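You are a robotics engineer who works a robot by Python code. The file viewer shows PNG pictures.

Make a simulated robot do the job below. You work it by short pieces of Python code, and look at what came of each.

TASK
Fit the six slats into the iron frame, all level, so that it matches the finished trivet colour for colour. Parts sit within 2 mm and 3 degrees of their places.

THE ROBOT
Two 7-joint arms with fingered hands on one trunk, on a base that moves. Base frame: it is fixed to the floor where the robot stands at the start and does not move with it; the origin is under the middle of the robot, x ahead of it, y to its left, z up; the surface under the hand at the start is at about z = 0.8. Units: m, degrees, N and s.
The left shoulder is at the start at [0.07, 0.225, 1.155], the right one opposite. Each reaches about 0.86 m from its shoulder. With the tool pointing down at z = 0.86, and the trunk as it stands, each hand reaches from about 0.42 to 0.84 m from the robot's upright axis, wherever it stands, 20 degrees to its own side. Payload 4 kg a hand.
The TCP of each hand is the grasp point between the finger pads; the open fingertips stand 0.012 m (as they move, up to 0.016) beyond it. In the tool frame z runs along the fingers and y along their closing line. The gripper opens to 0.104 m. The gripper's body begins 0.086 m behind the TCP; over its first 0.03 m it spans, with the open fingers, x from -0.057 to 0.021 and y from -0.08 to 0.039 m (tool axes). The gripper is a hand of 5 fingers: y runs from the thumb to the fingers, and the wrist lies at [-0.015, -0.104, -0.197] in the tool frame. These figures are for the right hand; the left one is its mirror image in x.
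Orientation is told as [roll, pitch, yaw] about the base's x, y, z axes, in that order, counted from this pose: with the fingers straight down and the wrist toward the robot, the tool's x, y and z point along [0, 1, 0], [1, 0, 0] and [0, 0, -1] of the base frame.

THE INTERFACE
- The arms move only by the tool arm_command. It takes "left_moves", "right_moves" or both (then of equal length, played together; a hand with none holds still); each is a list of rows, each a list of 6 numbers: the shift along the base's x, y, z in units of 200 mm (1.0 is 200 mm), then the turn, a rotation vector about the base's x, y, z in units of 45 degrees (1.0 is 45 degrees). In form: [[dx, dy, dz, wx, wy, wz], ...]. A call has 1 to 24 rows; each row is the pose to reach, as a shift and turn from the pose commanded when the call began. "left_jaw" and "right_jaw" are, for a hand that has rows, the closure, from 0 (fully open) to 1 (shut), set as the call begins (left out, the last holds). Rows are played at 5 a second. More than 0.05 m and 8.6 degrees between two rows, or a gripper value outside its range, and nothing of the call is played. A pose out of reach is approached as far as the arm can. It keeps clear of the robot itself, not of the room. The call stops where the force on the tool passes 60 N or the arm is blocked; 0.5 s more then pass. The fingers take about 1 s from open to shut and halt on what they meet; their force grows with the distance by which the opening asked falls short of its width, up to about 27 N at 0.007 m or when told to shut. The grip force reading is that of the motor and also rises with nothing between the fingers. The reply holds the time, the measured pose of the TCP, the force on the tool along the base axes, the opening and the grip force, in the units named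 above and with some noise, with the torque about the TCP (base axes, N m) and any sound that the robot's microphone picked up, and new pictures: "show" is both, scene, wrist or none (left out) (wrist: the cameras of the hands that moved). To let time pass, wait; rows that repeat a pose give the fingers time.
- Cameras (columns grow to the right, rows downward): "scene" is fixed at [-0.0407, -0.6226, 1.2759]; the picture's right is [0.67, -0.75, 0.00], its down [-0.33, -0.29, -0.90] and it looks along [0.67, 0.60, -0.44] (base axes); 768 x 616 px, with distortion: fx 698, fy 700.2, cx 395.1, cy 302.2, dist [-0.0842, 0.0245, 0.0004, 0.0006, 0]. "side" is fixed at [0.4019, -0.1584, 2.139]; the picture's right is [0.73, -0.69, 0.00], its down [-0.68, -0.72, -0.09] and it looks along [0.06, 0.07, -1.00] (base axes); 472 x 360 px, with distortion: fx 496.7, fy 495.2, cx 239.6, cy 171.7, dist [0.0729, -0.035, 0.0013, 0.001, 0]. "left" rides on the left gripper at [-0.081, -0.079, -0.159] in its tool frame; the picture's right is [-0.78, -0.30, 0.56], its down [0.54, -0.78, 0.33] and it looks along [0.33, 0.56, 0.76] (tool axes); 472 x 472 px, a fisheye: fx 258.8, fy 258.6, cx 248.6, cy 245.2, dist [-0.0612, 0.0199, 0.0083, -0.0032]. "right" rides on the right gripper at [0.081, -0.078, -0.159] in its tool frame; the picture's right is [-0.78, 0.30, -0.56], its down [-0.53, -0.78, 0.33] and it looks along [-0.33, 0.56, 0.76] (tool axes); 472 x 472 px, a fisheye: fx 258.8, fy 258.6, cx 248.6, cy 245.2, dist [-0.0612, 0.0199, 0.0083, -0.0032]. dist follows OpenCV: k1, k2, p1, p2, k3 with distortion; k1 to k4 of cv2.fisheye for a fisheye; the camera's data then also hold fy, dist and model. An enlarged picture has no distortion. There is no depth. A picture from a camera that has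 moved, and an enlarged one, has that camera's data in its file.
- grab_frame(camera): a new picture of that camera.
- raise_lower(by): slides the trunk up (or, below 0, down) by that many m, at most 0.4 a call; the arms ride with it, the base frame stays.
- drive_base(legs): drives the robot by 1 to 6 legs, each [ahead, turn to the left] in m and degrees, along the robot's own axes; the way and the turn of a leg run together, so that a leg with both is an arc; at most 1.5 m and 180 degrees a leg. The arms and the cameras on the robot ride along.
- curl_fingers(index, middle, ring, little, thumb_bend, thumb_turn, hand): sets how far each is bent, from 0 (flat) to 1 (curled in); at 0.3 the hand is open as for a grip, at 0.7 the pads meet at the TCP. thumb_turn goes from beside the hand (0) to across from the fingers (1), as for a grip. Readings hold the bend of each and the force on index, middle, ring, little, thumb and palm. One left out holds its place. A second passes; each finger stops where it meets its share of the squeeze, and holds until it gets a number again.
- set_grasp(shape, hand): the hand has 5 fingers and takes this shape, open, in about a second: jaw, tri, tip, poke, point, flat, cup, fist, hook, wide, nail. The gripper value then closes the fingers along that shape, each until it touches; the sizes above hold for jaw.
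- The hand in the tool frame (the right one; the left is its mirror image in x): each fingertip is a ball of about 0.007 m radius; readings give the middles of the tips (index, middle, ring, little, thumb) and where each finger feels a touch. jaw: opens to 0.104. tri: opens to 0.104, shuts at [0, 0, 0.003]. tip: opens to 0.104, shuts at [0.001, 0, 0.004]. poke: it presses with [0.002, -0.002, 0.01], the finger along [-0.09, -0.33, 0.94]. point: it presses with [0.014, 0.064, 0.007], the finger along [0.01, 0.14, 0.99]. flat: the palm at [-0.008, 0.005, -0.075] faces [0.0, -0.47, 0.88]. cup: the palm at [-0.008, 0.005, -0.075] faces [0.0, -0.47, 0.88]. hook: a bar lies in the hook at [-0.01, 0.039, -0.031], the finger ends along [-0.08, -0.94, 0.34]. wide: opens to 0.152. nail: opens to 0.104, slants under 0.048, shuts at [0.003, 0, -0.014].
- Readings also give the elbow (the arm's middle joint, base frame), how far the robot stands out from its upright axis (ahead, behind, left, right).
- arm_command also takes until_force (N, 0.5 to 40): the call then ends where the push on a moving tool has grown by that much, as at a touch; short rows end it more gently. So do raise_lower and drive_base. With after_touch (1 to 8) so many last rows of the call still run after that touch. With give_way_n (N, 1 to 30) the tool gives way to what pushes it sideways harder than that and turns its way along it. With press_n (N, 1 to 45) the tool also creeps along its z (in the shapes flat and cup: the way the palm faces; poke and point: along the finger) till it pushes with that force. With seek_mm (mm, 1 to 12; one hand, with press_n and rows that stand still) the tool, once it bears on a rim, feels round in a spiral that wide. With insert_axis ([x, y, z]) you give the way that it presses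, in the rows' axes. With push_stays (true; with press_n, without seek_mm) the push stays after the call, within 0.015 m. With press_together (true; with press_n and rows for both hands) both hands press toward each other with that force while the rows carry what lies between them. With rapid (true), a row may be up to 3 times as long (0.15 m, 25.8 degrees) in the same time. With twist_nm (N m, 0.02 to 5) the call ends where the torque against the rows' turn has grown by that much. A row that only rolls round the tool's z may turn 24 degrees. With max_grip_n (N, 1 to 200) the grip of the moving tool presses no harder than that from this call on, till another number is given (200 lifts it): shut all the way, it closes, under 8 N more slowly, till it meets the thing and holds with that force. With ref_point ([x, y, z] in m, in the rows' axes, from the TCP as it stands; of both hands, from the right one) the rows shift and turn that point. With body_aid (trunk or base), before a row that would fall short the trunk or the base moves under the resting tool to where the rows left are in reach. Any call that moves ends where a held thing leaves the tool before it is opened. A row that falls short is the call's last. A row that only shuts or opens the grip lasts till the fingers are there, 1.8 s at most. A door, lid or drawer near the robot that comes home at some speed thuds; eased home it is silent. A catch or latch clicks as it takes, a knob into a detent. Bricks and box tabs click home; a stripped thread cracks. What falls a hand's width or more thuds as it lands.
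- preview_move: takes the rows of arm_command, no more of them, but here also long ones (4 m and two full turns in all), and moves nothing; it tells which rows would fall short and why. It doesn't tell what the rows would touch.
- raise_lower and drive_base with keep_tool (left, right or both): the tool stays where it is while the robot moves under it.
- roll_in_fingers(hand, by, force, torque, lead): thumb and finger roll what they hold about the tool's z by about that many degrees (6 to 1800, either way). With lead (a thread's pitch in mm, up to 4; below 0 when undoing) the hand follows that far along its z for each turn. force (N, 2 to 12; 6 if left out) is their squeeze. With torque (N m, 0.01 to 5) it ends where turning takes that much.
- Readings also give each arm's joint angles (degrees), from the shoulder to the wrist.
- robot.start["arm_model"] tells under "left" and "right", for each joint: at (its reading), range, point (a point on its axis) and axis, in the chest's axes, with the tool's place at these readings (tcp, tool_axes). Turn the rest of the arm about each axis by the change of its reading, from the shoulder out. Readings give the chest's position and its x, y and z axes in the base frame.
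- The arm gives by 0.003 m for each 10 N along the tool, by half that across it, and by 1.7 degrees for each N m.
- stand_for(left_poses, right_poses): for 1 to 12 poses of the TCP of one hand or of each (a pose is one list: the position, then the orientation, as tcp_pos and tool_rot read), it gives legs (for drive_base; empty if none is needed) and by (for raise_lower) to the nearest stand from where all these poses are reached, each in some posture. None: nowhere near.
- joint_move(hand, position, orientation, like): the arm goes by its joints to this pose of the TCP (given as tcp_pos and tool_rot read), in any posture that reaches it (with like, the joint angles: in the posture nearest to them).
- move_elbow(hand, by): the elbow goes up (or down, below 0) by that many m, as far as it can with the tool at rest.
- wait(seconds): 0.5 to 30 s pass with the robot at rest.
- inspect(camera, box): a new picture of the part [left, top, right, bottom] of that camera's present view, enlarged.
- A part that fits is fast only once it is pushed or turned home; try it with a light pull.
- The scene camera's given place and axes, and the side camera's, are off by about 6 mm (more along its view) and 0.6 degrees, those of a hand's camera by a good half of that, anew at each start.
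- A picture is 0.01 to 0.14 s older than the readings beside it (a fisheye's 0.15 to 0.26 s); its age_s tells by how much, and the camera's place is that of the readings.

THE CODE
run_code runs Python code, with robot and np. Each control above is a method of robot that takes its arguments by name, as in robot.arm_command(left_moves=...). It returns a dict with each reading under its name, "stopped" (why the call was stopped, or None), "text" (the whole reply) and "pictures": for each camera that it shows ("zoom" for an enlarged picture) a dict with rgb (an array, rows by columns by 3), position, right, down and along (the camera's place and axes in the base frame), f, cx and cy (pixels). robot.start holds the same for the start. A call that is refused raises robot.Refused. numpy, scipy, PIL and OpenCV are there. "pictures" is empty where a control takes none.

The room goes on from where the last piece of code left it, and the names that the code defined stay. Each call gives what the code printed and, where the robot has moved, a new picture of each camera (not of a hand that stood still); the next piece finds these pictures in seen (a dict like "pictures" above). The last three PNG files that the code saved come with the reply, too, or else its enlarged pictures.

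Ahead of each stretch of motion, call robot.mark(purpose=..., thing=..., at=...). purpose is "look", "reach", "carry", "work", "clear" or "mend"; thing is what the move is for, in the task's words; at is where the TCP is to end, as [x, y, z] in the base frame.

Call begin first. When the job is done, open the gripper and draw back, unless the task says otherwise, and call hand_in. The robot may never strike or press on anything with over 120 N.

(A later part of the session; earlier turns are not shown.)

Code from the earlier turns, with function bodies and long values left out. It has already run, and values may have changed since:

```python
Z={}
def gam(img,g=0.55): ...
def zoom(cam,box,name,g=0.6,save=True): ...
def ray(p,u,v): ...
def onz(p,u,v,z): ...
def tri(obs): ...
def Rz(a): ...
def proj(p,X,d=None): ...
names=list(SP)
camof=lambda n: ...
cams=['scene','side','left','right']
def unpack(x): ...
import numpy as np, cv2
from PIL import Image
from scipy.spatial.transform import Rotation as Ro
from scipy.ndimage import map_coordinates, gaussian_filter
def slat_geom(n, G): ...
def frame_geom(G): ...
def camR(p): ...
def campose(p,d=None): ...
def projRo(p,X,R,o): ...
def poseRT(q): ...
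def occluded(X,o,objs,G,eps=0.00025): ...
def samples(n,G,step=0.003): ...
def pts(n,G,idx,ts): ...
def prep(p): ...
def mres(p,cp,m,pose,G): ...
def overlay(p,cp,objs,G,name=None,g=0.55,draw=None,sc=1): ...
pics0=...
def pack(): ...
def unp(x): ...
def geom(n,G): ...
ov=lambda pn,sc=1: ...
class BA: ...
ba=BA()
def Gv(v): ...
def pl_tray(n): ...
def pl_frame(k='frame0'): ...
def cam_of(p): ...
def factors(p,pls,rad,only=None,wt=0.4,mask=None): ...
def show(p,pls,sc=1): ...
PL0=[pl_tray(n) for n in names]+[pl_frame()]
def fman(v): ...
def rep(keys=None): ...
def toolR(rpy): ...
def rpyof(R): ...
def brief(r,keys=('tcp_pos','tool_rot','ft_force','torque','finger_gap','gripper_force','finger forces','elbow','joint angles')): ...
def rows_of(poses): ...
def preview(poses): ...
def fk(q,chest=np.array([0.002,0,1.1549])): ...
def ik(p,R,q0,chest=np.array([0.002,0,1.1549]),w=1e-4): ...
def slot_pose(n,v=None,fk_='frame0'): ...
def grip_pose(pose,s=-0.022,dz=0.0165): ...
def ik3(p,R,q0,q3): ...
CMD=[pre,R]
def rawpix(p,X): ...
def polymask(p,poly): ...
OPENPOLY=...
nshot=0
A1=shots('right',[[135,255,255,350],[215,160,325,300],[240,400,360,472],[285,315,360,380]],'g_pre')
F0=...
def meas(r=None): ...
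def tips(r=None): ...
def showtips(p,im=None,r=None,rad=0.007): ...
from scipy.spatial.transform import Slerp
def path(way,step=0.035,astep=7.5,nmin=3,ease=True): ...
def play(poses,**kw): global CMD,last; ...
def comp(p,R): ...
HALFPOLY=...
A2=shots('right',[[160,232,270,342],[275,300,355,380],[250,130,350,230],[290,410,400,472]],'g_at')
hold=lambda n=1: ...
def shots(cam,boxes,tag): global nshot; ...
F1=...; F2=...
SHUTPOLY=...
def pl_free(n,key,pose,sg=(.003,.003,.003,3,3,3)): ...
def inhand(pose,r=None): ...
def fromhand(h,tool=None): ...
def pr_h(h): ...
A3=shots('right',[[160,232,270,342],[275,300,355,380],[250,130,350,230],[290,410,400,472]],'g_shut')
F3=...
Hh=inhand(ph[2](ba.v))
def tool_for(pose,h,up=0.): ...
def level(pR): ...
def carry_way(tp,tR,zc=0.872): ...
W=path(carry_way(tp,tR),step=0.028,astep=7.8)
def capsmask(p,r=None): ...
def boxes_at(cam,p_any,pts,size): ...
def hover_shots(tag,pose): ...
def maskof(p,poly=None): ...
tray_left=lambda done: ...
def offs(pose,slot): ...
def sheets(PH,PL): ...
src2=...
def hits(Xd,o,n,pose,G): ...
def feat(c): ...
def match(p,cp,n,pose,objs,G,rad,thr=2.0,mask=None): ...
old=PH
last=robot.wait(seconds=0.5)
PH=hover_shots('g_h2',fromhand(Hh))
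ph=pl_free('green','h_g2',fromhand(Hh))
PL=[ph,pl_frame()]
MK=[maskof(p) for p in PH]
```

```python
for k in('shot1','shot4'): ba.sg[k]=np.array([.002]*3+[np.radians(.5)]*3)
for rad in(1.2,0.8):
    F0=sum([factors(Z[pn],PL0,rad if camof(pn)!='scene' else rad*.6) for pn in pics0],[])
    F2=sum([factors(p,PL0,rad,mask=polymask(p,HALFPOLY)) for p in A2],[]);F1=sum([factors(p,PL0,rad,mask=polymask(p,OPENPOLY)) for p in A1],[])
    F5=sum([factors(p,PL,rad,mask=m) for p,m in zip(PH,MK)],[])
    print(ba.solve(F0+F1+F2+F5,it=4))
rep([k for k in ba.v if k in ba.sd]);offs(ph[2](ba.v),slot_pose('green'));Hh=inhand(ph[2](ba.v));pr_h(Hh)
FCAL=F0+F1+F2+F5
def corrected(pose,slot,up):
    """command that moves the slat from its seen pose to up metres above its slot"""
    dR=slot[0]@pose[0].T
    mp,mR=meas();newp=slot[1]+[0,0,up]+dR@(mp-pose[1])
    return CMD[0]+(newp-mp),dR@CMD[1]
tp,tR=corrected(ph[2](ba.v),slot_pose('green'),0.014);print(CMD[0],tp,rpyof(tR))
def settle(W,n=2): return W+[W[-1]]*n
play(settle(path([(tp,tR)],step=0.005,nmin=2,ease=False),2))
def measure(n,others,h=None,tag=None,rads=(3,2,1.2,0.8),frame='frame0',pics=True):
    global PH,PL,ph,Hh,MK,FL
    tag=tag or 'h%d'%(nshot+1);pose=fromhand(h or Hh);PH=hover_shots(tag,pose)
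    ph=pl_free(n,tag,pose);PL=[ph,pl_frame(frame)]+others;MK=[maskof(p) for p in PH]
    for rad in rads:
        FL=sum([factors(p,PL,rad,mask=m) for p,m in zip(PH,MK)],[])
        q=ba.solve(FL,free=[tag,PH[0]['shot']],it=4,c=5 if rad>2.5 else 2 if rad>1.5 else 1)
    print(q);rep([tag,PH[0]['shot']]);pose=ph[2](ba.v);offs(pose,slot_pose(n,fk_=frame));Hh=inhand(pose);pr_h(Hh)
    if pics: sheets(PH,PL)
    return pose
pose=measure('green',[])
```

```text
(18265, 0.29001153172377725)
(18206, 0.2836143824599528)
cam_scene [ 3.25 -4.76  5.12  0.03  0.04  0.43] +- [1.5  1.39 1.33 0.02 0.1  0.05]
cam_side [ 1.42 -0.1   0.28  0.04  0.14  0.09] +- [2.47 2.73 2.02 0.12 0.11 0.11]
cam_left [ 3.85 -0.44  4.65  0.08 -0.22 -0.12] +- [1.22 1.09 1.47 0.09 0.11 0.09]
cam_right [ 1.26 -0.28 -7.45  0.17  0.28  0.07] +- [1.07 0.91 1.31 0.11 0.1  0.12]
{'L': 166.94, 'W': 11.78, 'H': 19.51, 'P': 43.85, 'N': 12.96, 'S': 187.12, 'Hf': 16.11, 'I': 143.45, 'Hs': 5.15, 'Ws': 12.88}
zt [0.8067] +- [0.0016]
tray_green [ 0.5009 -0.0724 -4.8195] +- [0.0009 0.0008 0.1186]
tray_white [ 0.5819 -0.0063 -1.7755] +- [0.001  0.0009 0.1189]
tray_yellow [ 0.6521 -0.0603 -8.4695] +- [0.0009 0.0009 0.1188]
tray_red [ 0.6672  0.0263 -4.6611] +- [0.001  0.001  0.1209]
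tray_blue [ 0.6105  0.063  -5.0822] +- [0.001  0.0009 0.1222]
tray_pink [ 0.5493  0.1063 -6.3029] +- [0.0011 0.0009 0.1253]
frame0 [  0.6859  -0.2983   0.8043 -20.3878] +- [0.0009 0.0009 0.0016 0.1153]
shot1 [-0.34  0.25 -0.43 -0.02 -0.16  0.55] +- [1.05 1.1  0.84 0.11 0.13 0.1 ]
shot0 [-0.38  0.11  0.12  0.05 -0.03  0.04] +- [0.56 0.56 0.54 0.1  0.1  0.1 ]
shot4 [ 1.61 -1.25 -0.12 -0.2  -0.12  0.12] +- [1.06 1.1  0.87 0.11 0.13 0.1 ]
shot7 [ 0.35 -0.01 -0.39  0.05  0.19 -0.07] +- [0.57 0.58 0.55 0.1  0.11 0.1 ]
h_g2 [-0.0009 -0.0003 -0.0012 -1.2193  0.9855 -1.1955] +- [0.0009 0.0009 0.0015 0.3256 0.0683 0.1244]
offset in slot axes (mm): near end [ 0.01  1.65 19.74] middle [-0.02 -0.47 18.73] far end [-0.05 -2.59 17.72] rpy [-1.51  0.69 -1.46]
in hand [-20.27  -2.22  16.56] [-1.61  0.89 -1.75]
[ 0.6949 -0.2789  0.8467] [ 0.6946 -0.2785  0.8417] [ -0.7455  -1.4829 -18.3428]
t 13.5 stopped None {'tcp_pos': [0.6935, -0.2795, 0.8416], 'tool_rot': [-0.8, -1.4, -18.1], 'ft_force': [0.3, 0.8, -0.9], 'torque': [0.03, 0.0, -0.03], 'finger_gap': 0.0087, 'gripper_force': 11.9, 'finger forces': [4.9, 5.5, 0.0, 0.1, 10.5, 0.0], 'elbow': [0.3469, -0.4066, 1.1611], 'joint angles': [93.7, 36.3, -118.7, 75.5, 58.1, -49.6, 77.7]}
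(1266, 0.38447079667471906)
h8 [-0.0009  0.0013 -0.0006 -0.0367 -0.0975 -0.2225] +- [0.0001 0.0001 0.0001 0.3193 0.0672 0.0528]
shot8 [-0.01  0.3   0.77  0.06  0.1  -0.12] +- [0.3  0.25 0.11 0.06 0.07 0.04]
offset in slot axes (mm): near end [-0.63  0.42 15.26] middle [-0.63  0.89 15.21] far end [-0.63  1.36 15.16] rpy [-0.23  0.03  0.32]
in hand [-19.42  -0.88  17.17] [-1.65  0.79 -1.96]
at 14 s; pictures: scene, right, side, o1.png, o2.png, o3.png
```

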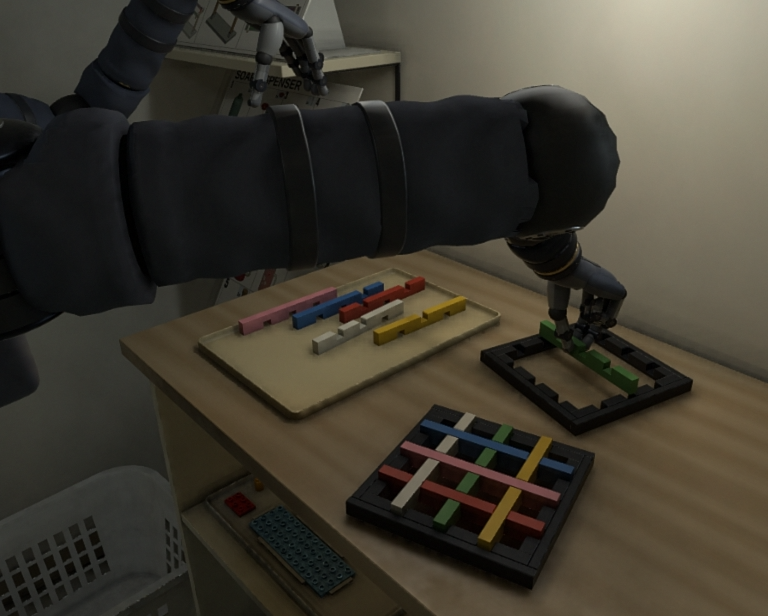

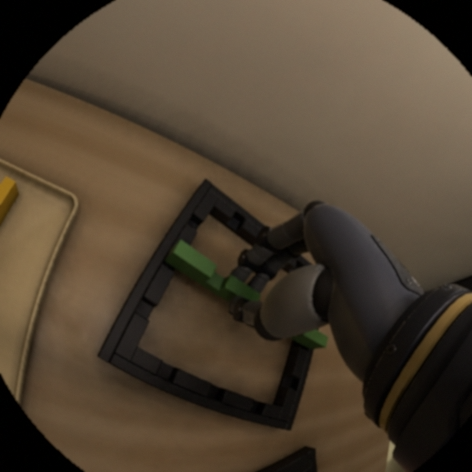

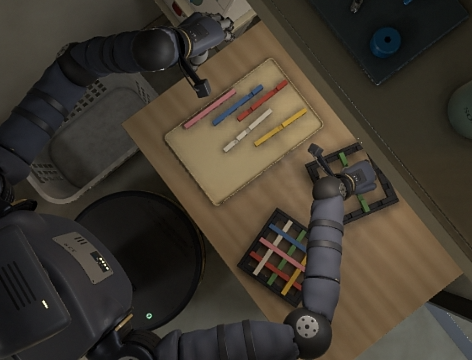

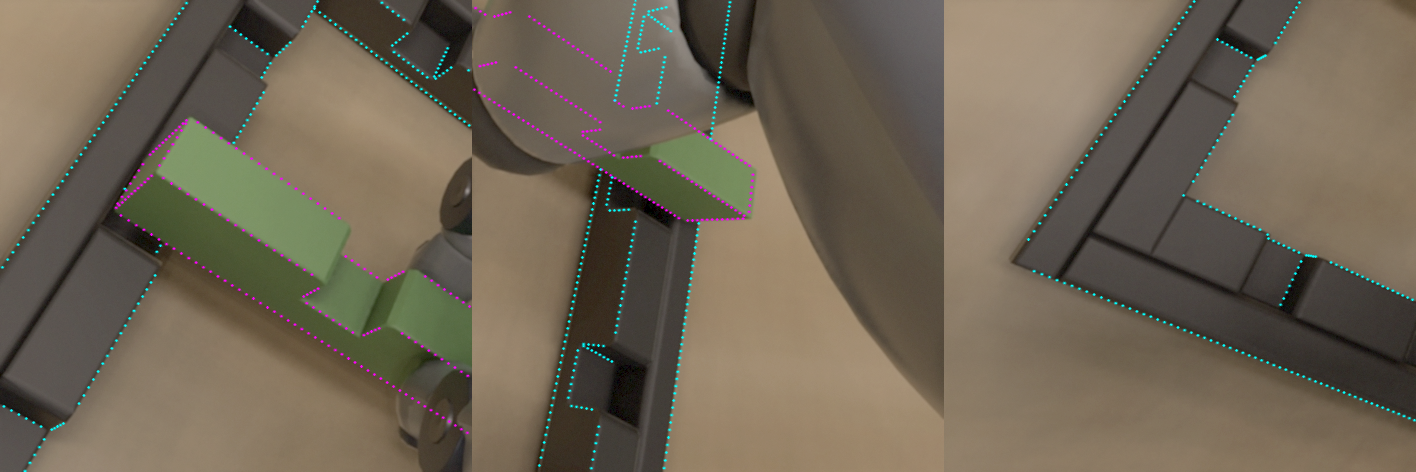

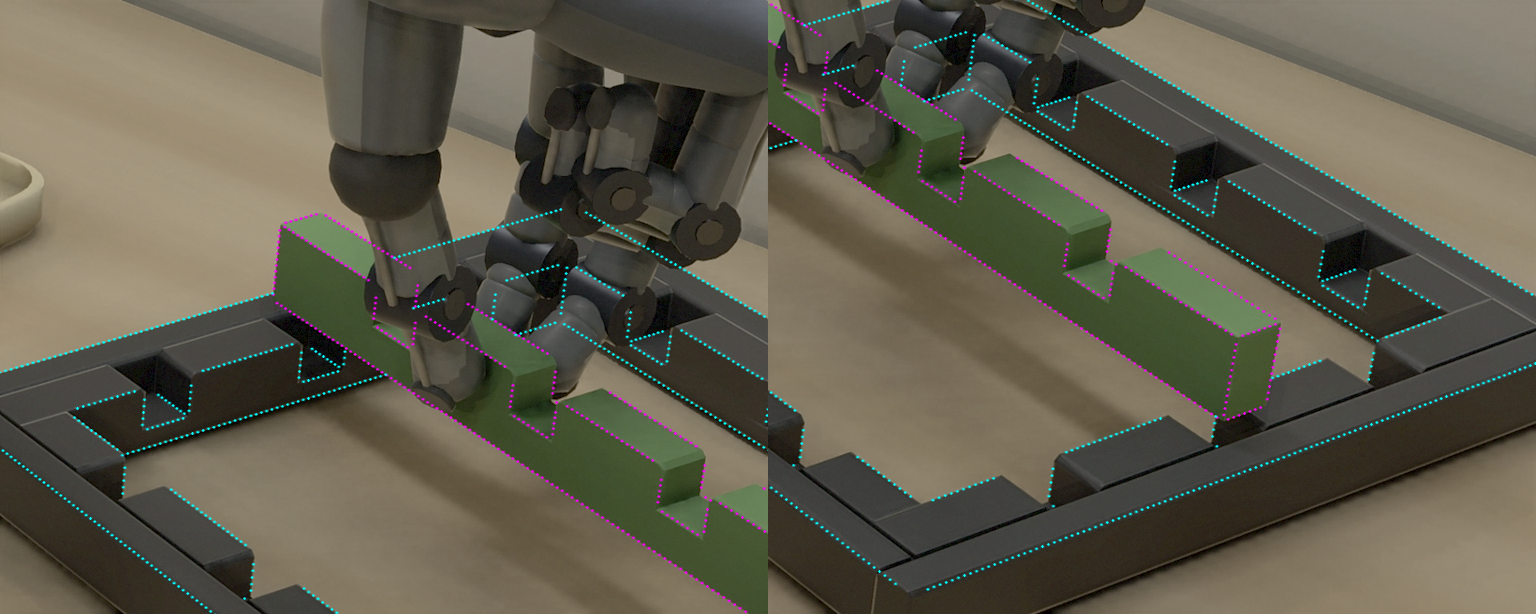

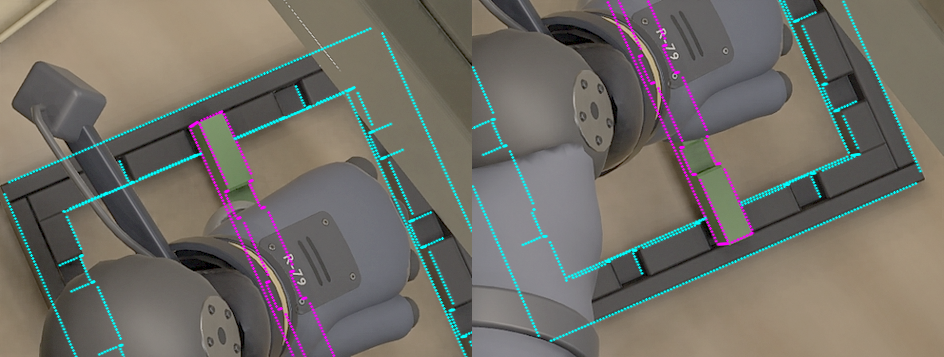

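```python
def insert(n,pose,zs,force=4,frame='frame0',**kw):
    s=slot_pose(n,fk_=frame);W=[corrected(pose,s,z) for z in zs]
    r=play(W,until_force=force,**kw);print([l for l in r['text'].split('\n') if not l.startswith(('left','right_j','chest','robot','stands','trunk','right_e','right_b','right_s'))]);return r
insert('green',pose,[0.0135,0.011,0.008,0.005,0.002,0.0,-0.0015])
pose=measure('green',[])
```

```text
t 15.5 stopped stopped in row 7 (right hand): the force on the tool changed by as much as was asked; the commanded pose now lies on the row's line, as far along as the tool got {'tcp_pos': [0.6951, -0.2788, 0.828], 'tool_rot': [-0.5, -1.6, -18.8], 'ft_force': [-0.7, -0.2, -1.0], 'torque': [0.0, -0.02, -0.03], 'finger_gap': 0.0086, 'gripper_force': 12.1, 'finger forces': [5.1, 5.6, 0.0, 0.1, 10.5, 0.0], 'elbow': [0.3492, -0.4062, 1.1543], 'joint angles': [92.0, 36.1, -118.5, 74.8, 56.4, -48.9, 79.4]}
['t: 15.5', 'right_tcp_pos: [0.6951, -0.2788, 0.828]', 'right_tool_rot: [-0.5, -1.6, -18.8]', 'right_ft_force: [-0.7, -0.2, -1.0]', 'right_torque: [0.0, -0.02, -0.03]', 'right_finger_gap: 0.0086', 'right_gripper_force: 12.1', 'right_finger forces: [5.1, 5.6, 0.0, 0.1, 10.5, 0.0]', 'right_fingertips: [[0.0081, 0.0108, 0.0033], [-0.0089, 0.0101, 0.0041], [-0.0253, -0.0047, -0.0645], [-0.0365, -0.0055, -0.0711], [0.0007, -0.0119, 0.0028]]', 'right_touch: [[0.0081, 0.006, 0.003], [-0.0085, 0.0053, 0.0042], -, -, [-0.0016, -0.0065, 0.0027]]', "right joints allow a turn about the tool's z of: [80.0, -30.0]", "stopped in row 7 (right hand): the force on the tool changed by as much as was asked; the commanded pose now lies on the row's line, as far along as the tool got"]
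(1150, 0.33278542363659314)
h9 [ 0.0016 -0.0018  0.0016  0.2902 -0.0793  0.4619] +- [0.0001 0.0001 0.0001 0.3414 0.0724 0.0617]
shot9 [ 0.06 -0.3   1.34 -0.02  0.06 -0.16] +- [0.31 0.24 0.11 0.06 0.08 0.03]
offset in slot axes (mm): near end [-0.3  -0.03  3.48] middle [-0.3   0.11  3.1 ] far end [-0.3   0.25  2.72] rpy [0.25 0.26 0.09]
in hand [-21.01  -2.74  15.54] [-1.36  0.72 -1.5 ]
at 15 s; pictures: scene, right, side, o1.png, o2.png, o3.png
```

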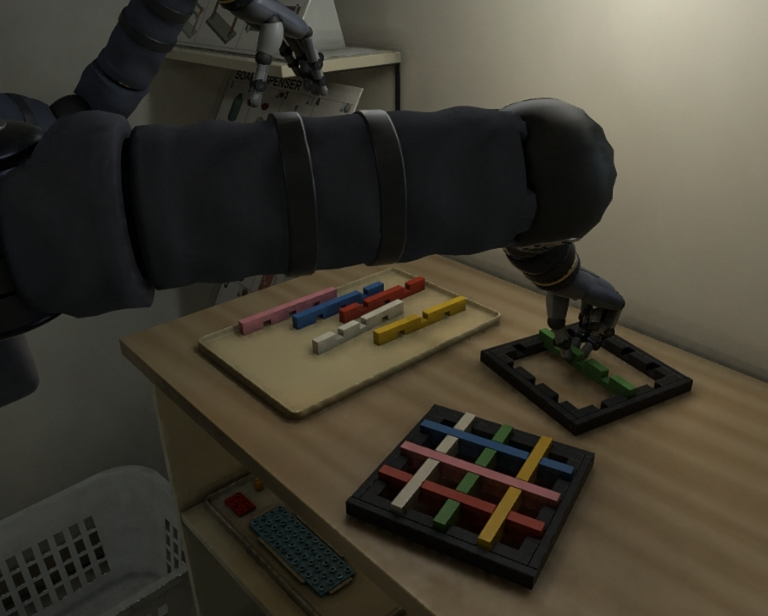

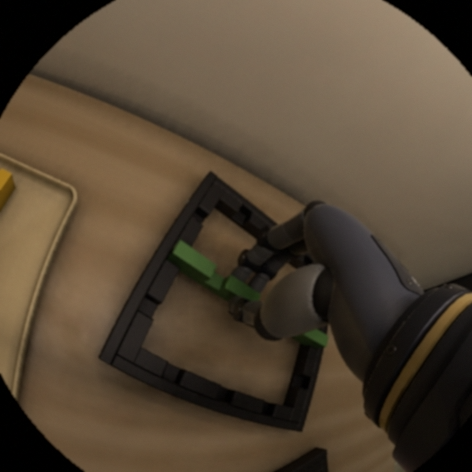

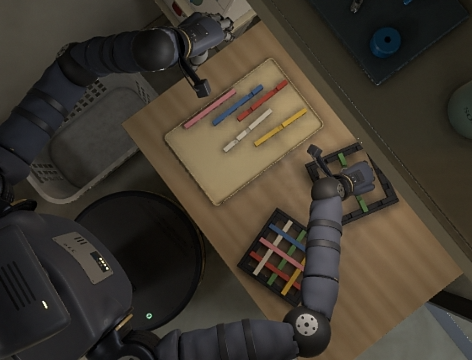

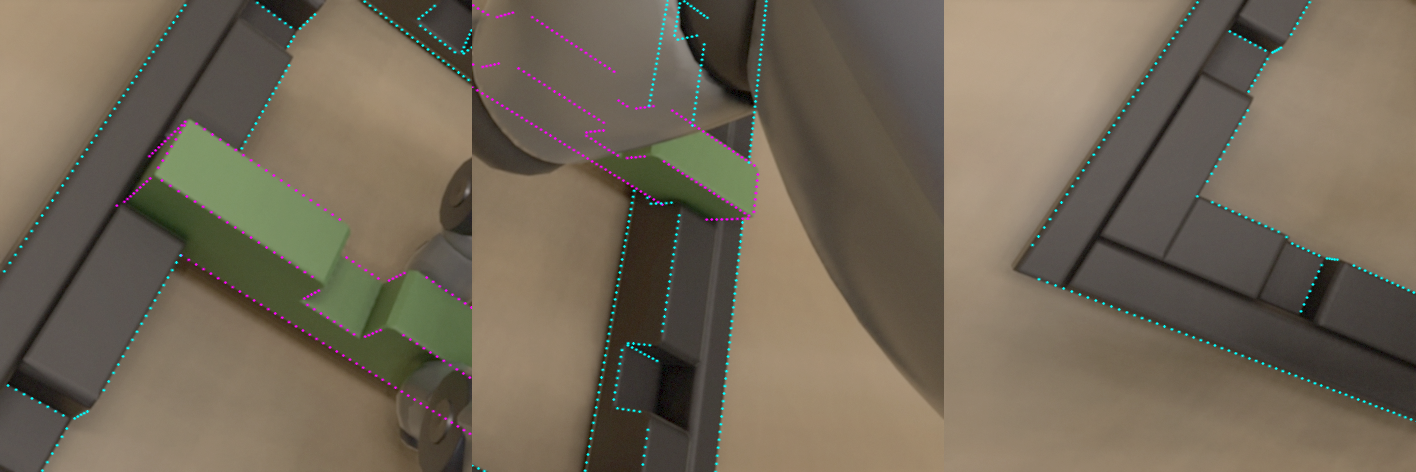

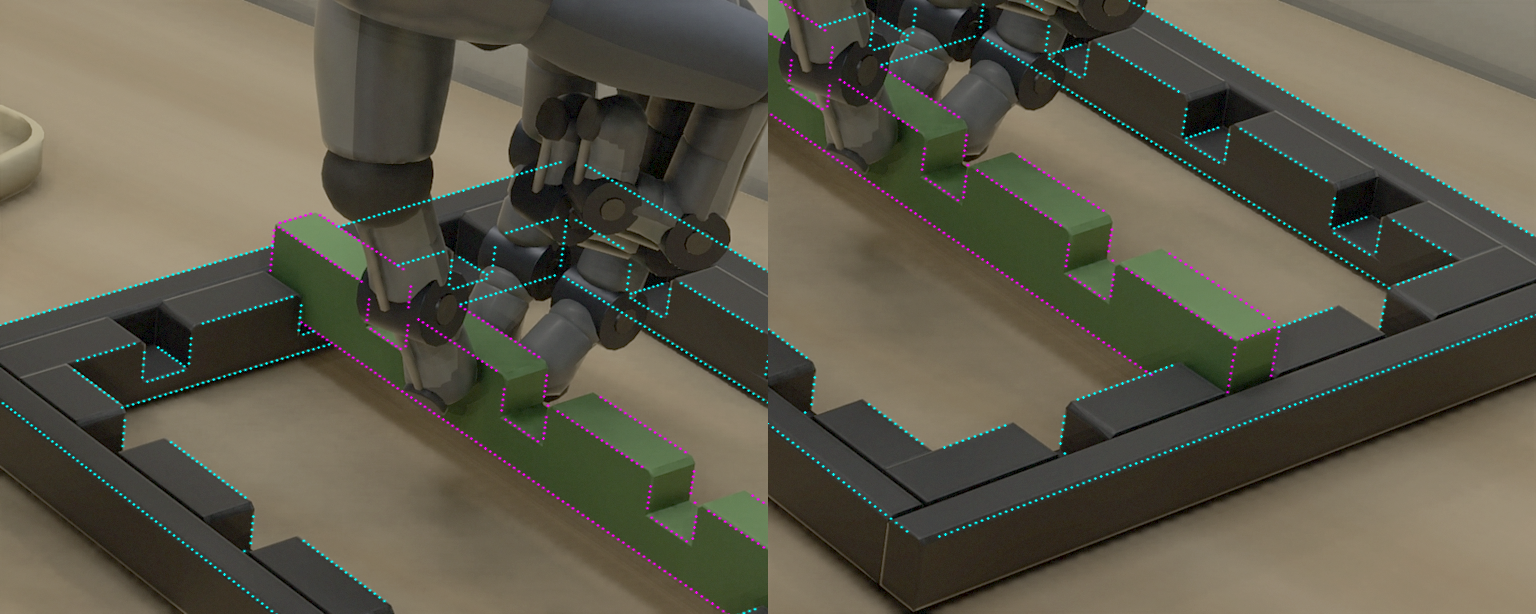

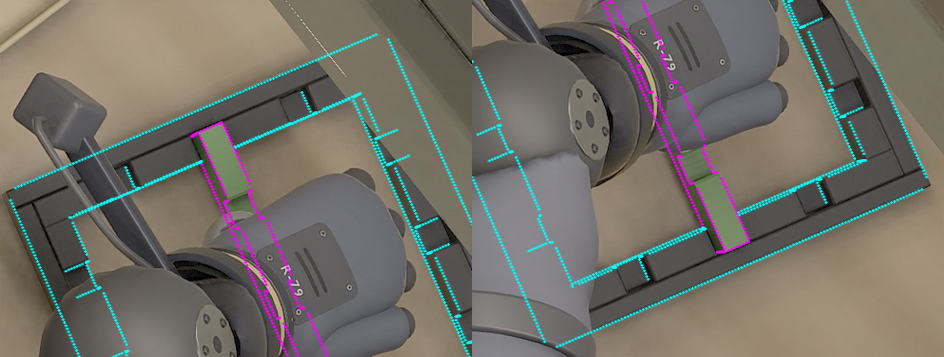

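```python
def down(d): return (CMD[0]-[0,0,d],CMD[1].copy())
play([down(0.0015),down(0.003)])
robot.mark(purpose='clear',thing='green slat',at=(CMD[0]+[0,0,0.04]).tolist())
play(hold(1),right_jaw=0.81);print(last['right_fingertips'])
def placed(n,frame='frame0'):
    key='in_'+n
    return pl_free(n,key,slot_pose(n,fk_=frame),sg=(.001,.001,.003,3,2,1))
def check(done,tag,frame='frame0',side=True):
    """fit the placed slats with the fixed cameras"""
    global PC,PLc
    f=ba.v[frame];c=f[:3]+[0,0,.015];pts_=np.array([[-.045,.045,0],[.045,.045,0],[.045,-.045,0],[-.045,-.045,0]])@Rz(f[3]).T+c
    PC=shots('scene',boxes_at('scene',Z['f1'],pts_,128),tag+'s')+(shots('side',boxes_at('side',Z['s_f2'],pts_[[0,2]],79),tag+'t') if side else [])
    fk_=tag+'_fr';ba.var(fk_,f,[.002,.002,1e-9,1])
    PLc=[pl_frame(fk_)]+[pl_free(n,tag+n,slot_pose(n,fk_=frame),sg=(.001,.001,.003,3,2,1)) for n in done];mk=[capsmask(p) for p in PC]
    for rad in(2.5,1.2,0.8):
        F=sum([factors(p,PLc,rad,mask=m) for p,m in zip(PC,mk)],[]);q=ba.solve(F,free=[fk_]+[tag+n for n in done],it=4,c=3 if rad>2 else 1)
    print(q,'frame moved',(ba.v[fk_]-f)*[1000,1000,1000,1])
    for n,pl in zip(done,PLc[1:]): print(n,end=' ');offs(pl[2](ba.v),slot_pose(n,fk_=fk_))
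    return fk_
gp,gR=grip_pose(pl_tray('red')[2](ba.v),dz=0.018)
def travel_way(tp,tR,zc=0.868):
    p0,Rc=CMD;sl=Slerp([0,1],Ro.from_matrix([Rc,tR]));f=lambda t:sl(t).as_matrix();a=lambda t,z:np.r_[(p0+(tp-p0)*t)[:2],z]
    return [(a(0,zc-0.014),Rc),(a(.12,zc),f(.1)),(a(.85,zc),f(.88)),(a(1,tp[2]),tR)]
W=settle(path(travel_way(gp+[0,0,0.024],gR),step=0.028,astep=7.8),2);print(len(W));preview(W)
robot.mark(purpose='reach',thing='red slat',at=gp.tolist())
play(W);print(last['right_fingertips'])
check(['green'],'c1')
Image.fromarray(np.hstack([show(PC[0],PLc),show(PC[2],PLc)])).save('o1.png')
```

```text
t 16.1 stopped None {'tcp_pos': [0.6933, -0.2787, 0.8263], 'tool_rot': [-0.5, -1.6, -18.8], 'ft_force': [-0.1, 0.7, 0.5], 'torque': [0.0, -0.01, 0.02], 'finger_gap': 0.0086, 'gripper_force': 11.9, 'finger forces': [4.9, 5.5, 0.1, 0.0, 10.7, 0.0], 'elbow': [0.3443, -0.4042, 1.1522], 'joint angles': [91.7, 36.0, -118.4, 74.7, 56.0, -48.7, 79.8]}
t 17.6 stopped None {'tcp_pos': [0.6933, -0.2786, 0.8261], 'tool_rot': [-0.5, -1.6, -18.8], 'ft_force': [-0.1, -0.9, -0.3], 'torque': [-0.01, -0.02, 0.0], 'finger_gap': 0.0194, 'gripper_force': 0.0, 'finger forces': [0.0, 0.0, 0.1, 0.1, 0.0, 0.1], 'elbow': [0.3498, -0.4039, 1.154], 'joint angles': [91.7, 36.0, -118.4, 74.6, 56.1, -48.7, 79.7]}
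[[0.0084, 0.0177, 0.0048], [-0.0089, 0.0168, 0.0036], [-0.0241, -0.0073, -0.0559], [-0.0358, -0.0075, -0.0612], [-0.0011, -0.017, 0.0029]]
19
every row is in reach
right fingertips at the last pose, as now bent (base frame): [[0.637, 0.046, 0.846], [0.654, 0.044, 0.846], [0.668, 0.019, 0.906], [0.679, 0.017, 0.912], [0.643, 0.011, 0.847]]
t 21.6 stopped None {'tcp_pos': [0.6425, 0.0283, 0.8502], 'tool_rot': [-0.4, -0.2, 85.5], 'ft_force': [-0.7, -0.8, 0.7], 'torque': [-0.04, -0.02, -0.02], 'finger_gap': 0.0194, 'gripper_force': 0.1, 'finger forces': [0.1, 0.0, 0.0, 0.1, 0.0, 0.0], 'elbow': [0.3954, -0.2496, 1.0999], 'joint angles': [80.2, 7.7, -91.9, 45.3, 116.7, -57.8, -59.1]}
[[0.0084, 0.0177, 0.0048], [-0.0089, 0.0168, 0.0036], [-0.0254, -0.0061, -0.0547], [-0.0358, -0.0075, -0.0612], [-0.0011, -0.017, 0.0029]]
(2654, 0.2720554061626417) frame moved [0.0197 0.0042 0.     0.008 ]
green offset in slot axes (mm): near end [-0.16 -0.09  0.43] middle [-0.16 -0.18  0.43] far end [-0.16 -0.27  0.43] rpy [ 0.01  0.   -0.06]
at 22 s; pictures: scene, right, side, o1.png
```

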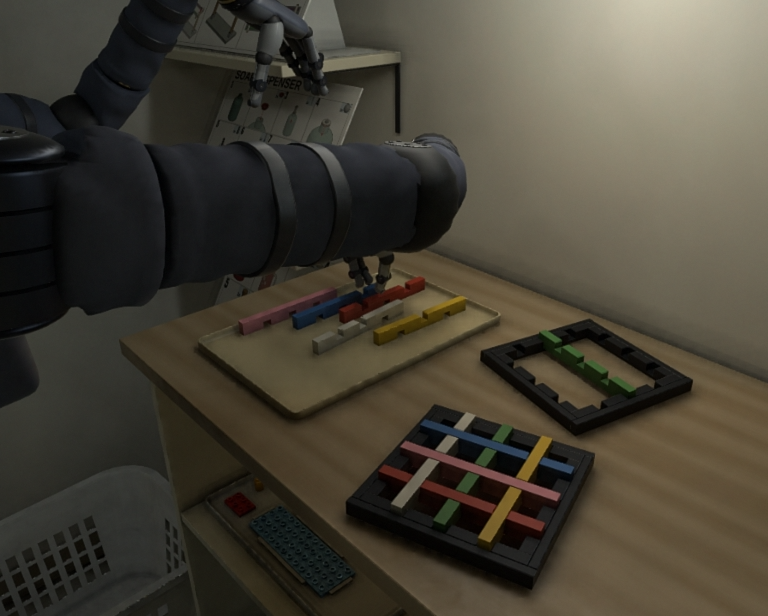

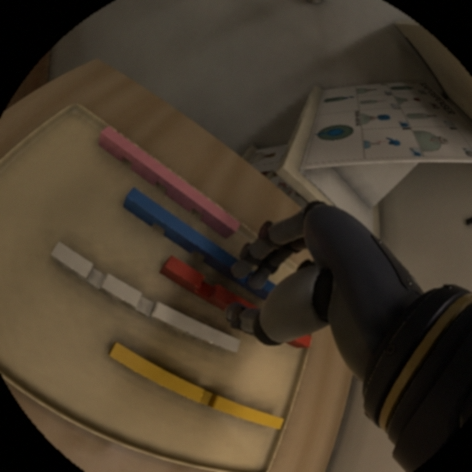

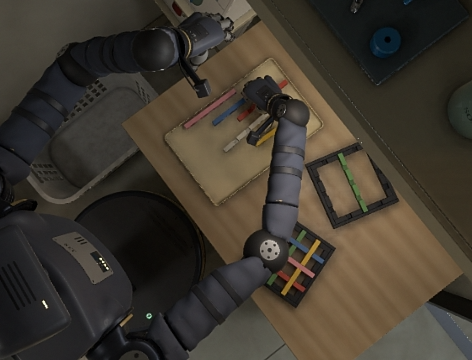

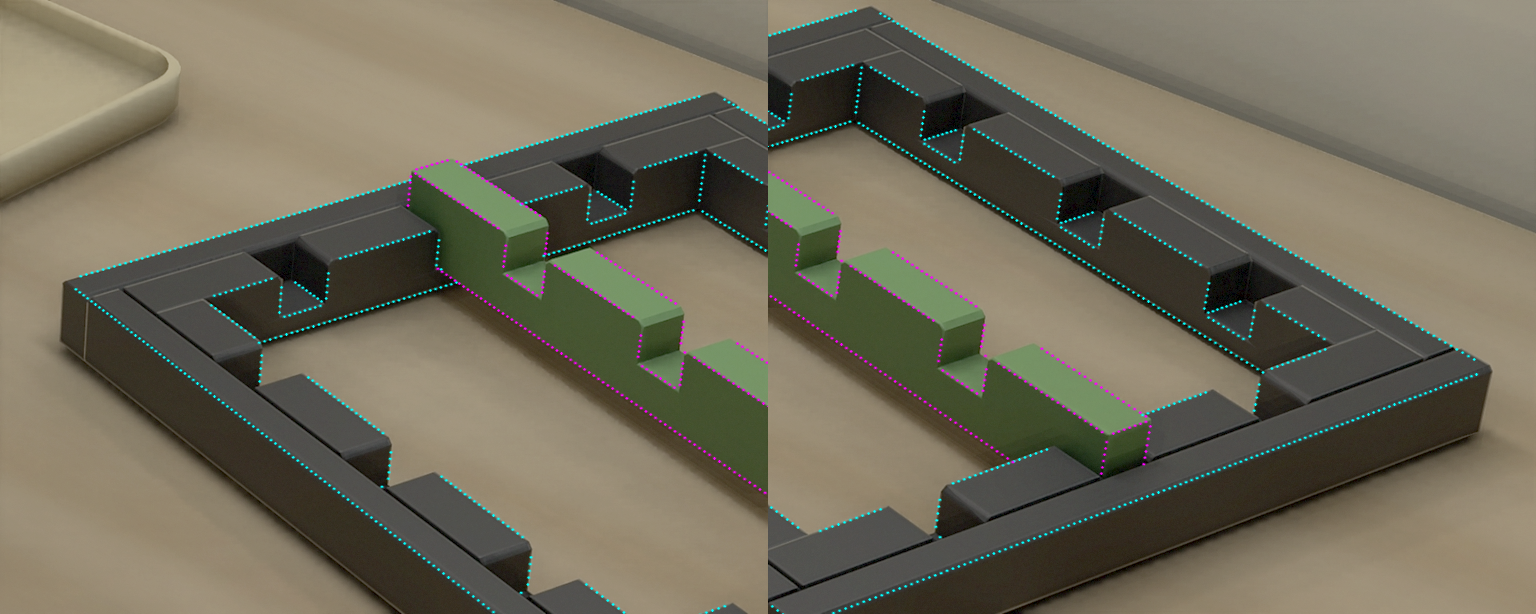

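```python
# mount of the hand camera in the tool frame, from the readings
def mount(p,r=None):
    tp,tR=meas(r);R,o=campose(p);return tR.T@R,tR.T@(o-tp)
def true_tool(p):
    """tool pose implied by the fitted camera pose of this shot"""
    R,o=cam_of(p)[1](ba.v);d=ba.v['cam_right'];Rm,om=MOUNT
    Rc=Rm@Ro.from_rotvec(d[3:]).as_matrix();oc=om+Rm@d[:3]
    tR=R@Rc.T;return o-tR@oc,tR
def pick_shots(tag): return shots('right',[[145,215,255,325],[265,300,355,390],[95,130,235,270],[60,260,200,400],[170,330,300,460]],tag)
PP=pick_shots('r_pre');MOUNT=mount(PP[0]);print(MOUNT)
for tag,key in(('g_h2','h_g2'),('h8','h8'),('h9','h9')):
    pass
tp,tR=true_tool(PH[0]);pose=ph[2](ba.v);pr_h((tR.T@pose[0],tR.T@(pose[1]-tp)))
def look_pick(n,done,PP):
    global PLp,Fp
    PLp=tray_left(done)
    for rad in(4,2.5,1.2,0.8):
        Fp=sum([factors(p,PLp,rad,mask=polymask(p,HALFPOLY)) for p in PP],[]);q=ba.solve(Fp,free=[PP[0]['shot']],it=4,c=5 if rad>2 else 1)
    print(q);rep([PP[0]['shot']]);tp,tR=true_tool(PP[0]);print('true',tp,rpyof(tR),'meas',meas()[0],'cmd',CMD[0],rpyof(CMD[1]))
    Image.fromarray(np.hstack([show(p,PLp) for p in PP[:3]])).save('o1.png');return tp,tR
tp,tR=look_pick('red',['green'],PP);print('want',gp,rpyof(gR))
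```

```text
(array([[-0.7759, -0.5355, -0.3335],
       [ 0.2985, -0.7774,  0.5536],
       [-0.5557,  0.33  ,  0.7631]]), array([ 0.0804, -0.0781, -0.1568]))
in hand [-21.3   -2.81  17.3 ] [-1.48  0.79 -1.52]
(1552, 0.39424180065712294)
shot10 [ 1.06 -0.72 -0.43  0.13 -0.12 -0.04] +- [0.31 0.26 0.1  0.06 0.08 0.03]
true [0.6424 0.0292 0.8512] [-0.294  -0.2233 85.6398] meas [0.6425 0.0283 0.8502] cmd [0.6453 0.0281 0.8487] [ 0.      0.     85.3389]
want [0.6453 0.0281 0.8247] [ 0.      0.     85.3389]
at 22 s; pictures: o1.png
```

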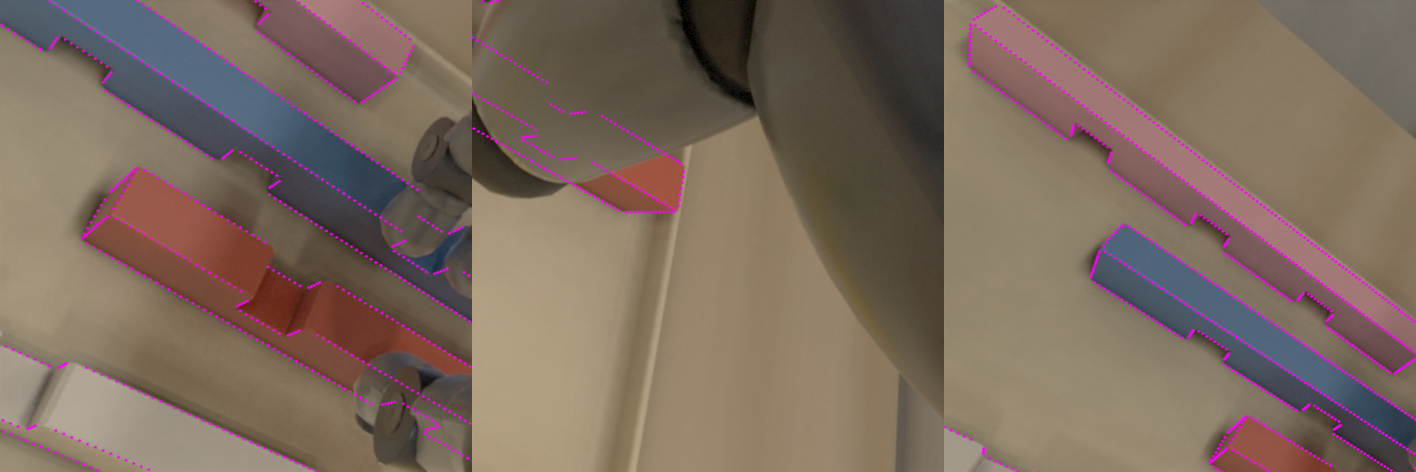

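```python
r=robot.inspect(camera='right',box=[145,215,255,325]);print(r['text'][:600]);print(r['pictures']['zoom']['position'],PP[0]['position'])
print(mount(robot.start['pictures']['right'],robot.start), mount(A3[0],dict(right_tcp_pos=[0.4792, -0.0703, 0.8227],right_tool_rot=[0.0, 0.1, 85.1])))
Ms=[mount(robot.start['pictures']['right'],robot.start),mount(A3[0],dict(right_tcp_pos=[0.4792, -0.0703, 0.8227],right_tool_rot=[0.0, 0.1, 85.1]))]
MOUNT=(Ro.from_matrix([m[0] for m in Ms]).mean().as_matrix(),np.mean([m[1] for m in Ms],0))
def read_tool(p):
    R,o=campose(p);tR=R@MOUNT[0].T;return o-tR@MOUNT[1],tR
tp,tR=true_tool(PP[0]);print('true',tp,rpyof(tR),'read',read_tool(PP[0])[0],rpyof(read_tool(PP[0])[1]),'cmd',CMD[0])
for tag,key in(('g_h2r_0','h_g2'),('h8r_0','h8'),('h9r_0','h9')): print(tag,read_tool(Z[tag])[0],true_tool(Z[tag])[0])
tp2,tR2=true_tool(PH[0]);pose=ph[2](ba.v);pr_h((tR2.T@pose[0],tR2.T@(pose[1]-tp2)))
```

```text
3.87 times; it has an f, cx and cy of its own
[ 0.5551 -0.0437  1.0062] [ 0.5551 -0.0437  1.0062]
(array([[-0.7757, -0.5348, -0.3351],
       [ 0.2965, -0.7776,  0.5545],
       [-0.5571,  0.3308,  0.7617]]), array([ 0.0819, -0.0765, -0.1577])) (array([[-0.7757, -0.5358, -0.3335],
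       [ 0.2964, -0.7758,  0.557 ],
       [-0.5572,  0.3333,  0.7606]]), array([ 0.0804, -0.0782, -0.1587]))
true [0.6429 0.028  0.8496] [-0.2554 -0.0493 85.6699] read [0.6431 0.0271 0.8486] [-0.3614 -0.0259 85.5298] cmd [0.6453 0.0281 0.8487]
g_h2r_0 [ 0.6939 -0.2786  0.8435] [ 0.6939 -0.2792  0.8444]
h8r_0 [ 0.694  -0.2776  0.8416] [ 0.6943 -0.2784  0.8412]
h9r_0 [ 0.6931 -0.2778  0.8288] [ 0.6939 -0.2787  0.8281]
in hand [-20.67  -1.6   15.68] [-1.3   0.75 -1.55]
at 22 s; pictures: 122_zoom.png
```

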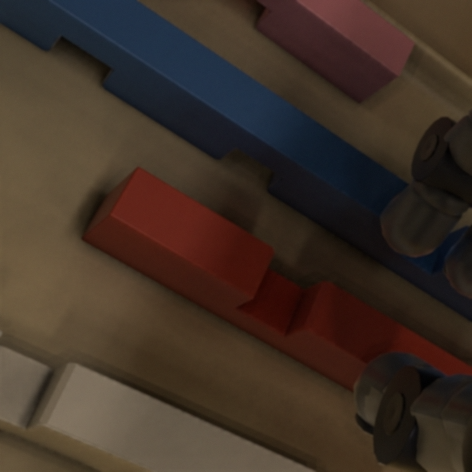

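```python
MOUNT=(MOUNT[0],np.array([0.081,-0.078,-0.159]))
tp2,tR2=true_tool(PH[0]);pose=ph[2](ba.v);hg=(tR2.T@pose[0],tR2.T@(pose[1]-tp2));pr_h(hg)
y0=(hg[1]+hg[0]@np.array([-.021,0,.012]))[1];print('slat middle at pads, y',y0)
def grasp_cmd(n,PP,s=-0.022,dz=0.018,side=0.0005,yaw=0.7):
    tp,tR=true_tool(PP[0]);R,t=pl_tray(n)[2](ba.v)
    wR=R@toolR([0,0,90+yaw]);wp=t+R@np.array([s,0,dz])-wR[:,1]*(y0+side)
    print('true',tp,'want',wp,'delta',(wp-tp)*1000,Ro.from_matrix(wR@tR.T).as_rotvec(degrees=True))
    return CMD[0]+wp-tp,wR@tR.T@CMD[1]
gp,gR=grasp_cmd('red',PP,s=-0.0225,yaw=0.5)
W=[(gp+[0,0,z],gR) for z in(0.017,0.011,0.005,0.0)]
play(W,until_force=4);print(last['right_fingertips'],last.get('right_touch'))
```

```text
in hand [-20.85  -2.25  14.84] [-1.3   0.75 -1.55]
slat middle at pads, y -0.0014144227873564474
true [0.6428 0.0287 0.8488] want [0.6449 0.0291 0.8247] delta [  2.0695   0.3887 -24.0762] [-0.0302  0.2583  0.1691]
t 23.0 stopped None {'tcp_pos': [0.6457, 0.0281, 0.8258], 'tool_rot': [-0.4, -0.2, 85.5], 'ft_force': [0.1, -0.7, -0.2], 'torque': [-0.04, 0.02, 0.0], 'finger_gap': 0.0195, 'gripper_force': 0.1, 'finger forces': [0.0, 0.1, 0.0, 0.1, 0.0, 0.0], 'elbow': [0.3926, -0.2385, 1.0864], 'joint angles': [77.7, 5.8, -91.0, 40.9, 116.3, -57.6, -62.4]}
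[[0.0084, 0.0177, 0.0048], [-0.0089, 0.0168, 0.0036], [-0.0254, -0.0061, -0.0547], [-0.0358, -0.0075, -0.0612], [-0.0011, -0.017, 0.0029]] None
at 23 s; pictures: scene, right, side
```

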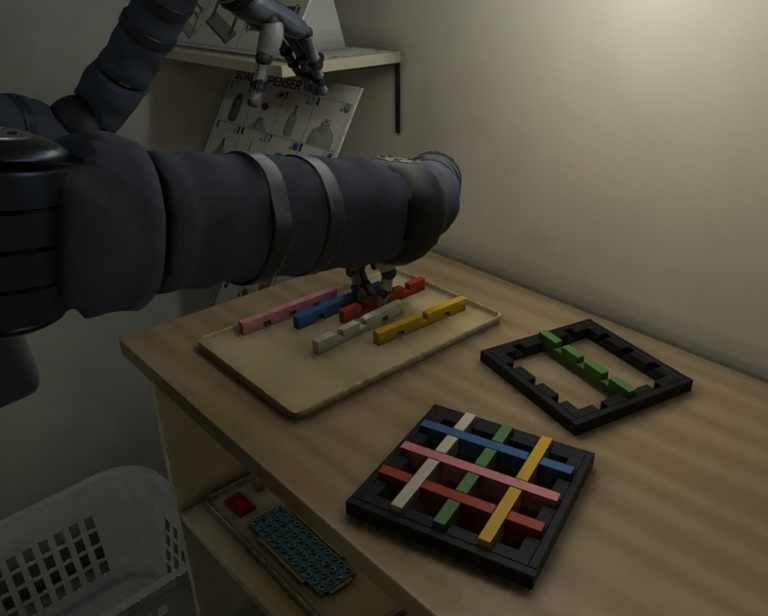

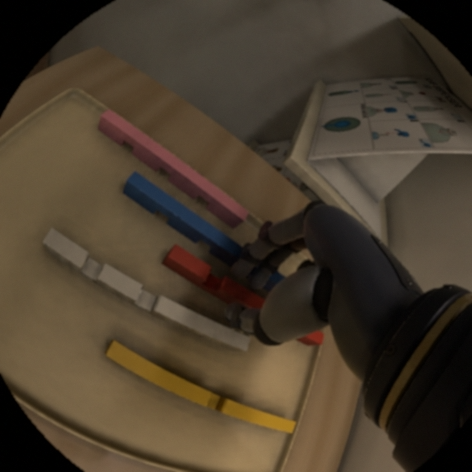

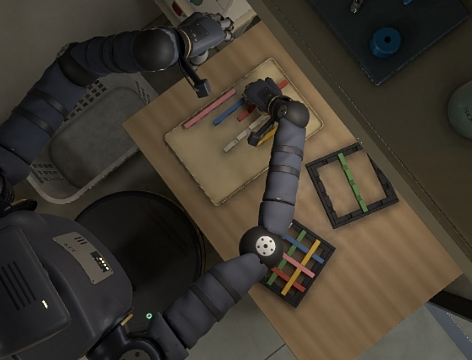

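```python
def close_and_look(n,done):
    global Hh,PG,PLg
    play(hold(1),right_jaw=1.0,max_grip_n=12);print(last['right_fingertips'],last.get('right_touch'))
    PG=pick_shots(n+'_shut');key=n+'_g%d'%nshot;pg=pl_free(n,key,pl_tray(n)[2](ba.v),sg=(.002,.002,.0002,1,.2,2));PLg=[pg]+tray_left(done+[n])
    for rad in(4,2.5,1.2,0.8):
        F=sum([factors(p,PLg,rad,mask=polymask(p,SHUTPOLY)) for p in PG],[]);q=ba.solve(F,free=[key,PG[0]['shot']],it=4,c=5 if rad>2 else 1)
    print(q);rep([key,PG[0]['shot']]);tp,tR=true_tool(PG[0]);pose=pg[2](ba.v);Hh=(tR.T@pose[0],tR.T@(pose[1]-tp));pr_h(Hh)
    print('true',tp,rpyof(tR),'cmd',CMD[0],rpyof(CMD[1]))
    Image.fromarray(np.hstack([show(p,PLg) for p in PG[:3]])).save('o1.png')
close_and_look('red',['green'])
tp,tR=tool_for(slot_pose('red'),Hh,0.025);print(tp,rpyof(tR))
W=settle(path(carry_way(tp,tR),step=0.03,astep=7.8),2);print(len(W));preview(W)
```

```text
t 24.1 stopped None {'tcp_pos': [0.6457, 0.0282, 0.8259], 'tool_rot': [-0.4, -0.2, 85.5], 'ft_force': [0.6, -0.6, 0.1], 'torque': [-0.01, -0.05, 0.0], 'finger_gap': 0.0078, 'gripper_force': 12.2, 'finger forces': [2.9, 5.3, 0.0, 0.0, 8.3, 0.0], 'elbow': [0.3926, -0.2385, 1.0864], 'joint angles': [77.7, 5.8, -91.0, 40.9, 116.3, -57.6, -62.4]}
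[[0.0083, 0.0116, 0.0039], [-0.0083, 0.0102, 0.0035], [-0.0249, -0.0069, -0.0571], [-0.0363, -0.0083, -0.0625], [0.0002, -0.0125, 0.0032]] [[0.0083, 0.0064, 0.0039], [-0.0094, 0.0049, 0.0041], None, None, [-0.0004, -0.0073, 0.003]]
(1342, 0.4421738580820506)
red_g11 [-0.0001 -0.0021 -0.      0.478   0.0326  0.7474] +- [0.0001 0.0001 0.0002 0.3969 0.1425 0.0732]
shot11 [ 0.84 -0.14 -0.98 -0.   -0.06 -0.05] +- [0.33 0.25 0.12 0.07 0.09 0.04]
in hand [-20.9   -2.44  18.59] [0.45 0.41 0.54]
true [0.6462 0.0283 0.8251] [-0.3813 -0.0322 85.5436] cmd [0.6474 0.0285 0.8246] [ 0.2551  0.0507 85.5081]
[ 0.6519 -0.3295  0.8529] [-0.4153  0.4457 69.0694]
18
every row is in reach
right fingertips at the last pose, as now bent (base frame): [[0.647, -0.316, 0.85], [0.662, -0.323, 0.85], [0.671, -0.344, 0.912], [0.681, -0.349, 0.918], [0.646, -0.341, 0.851]]
at 24 s; pictures: scene, right, side, o1.png
```

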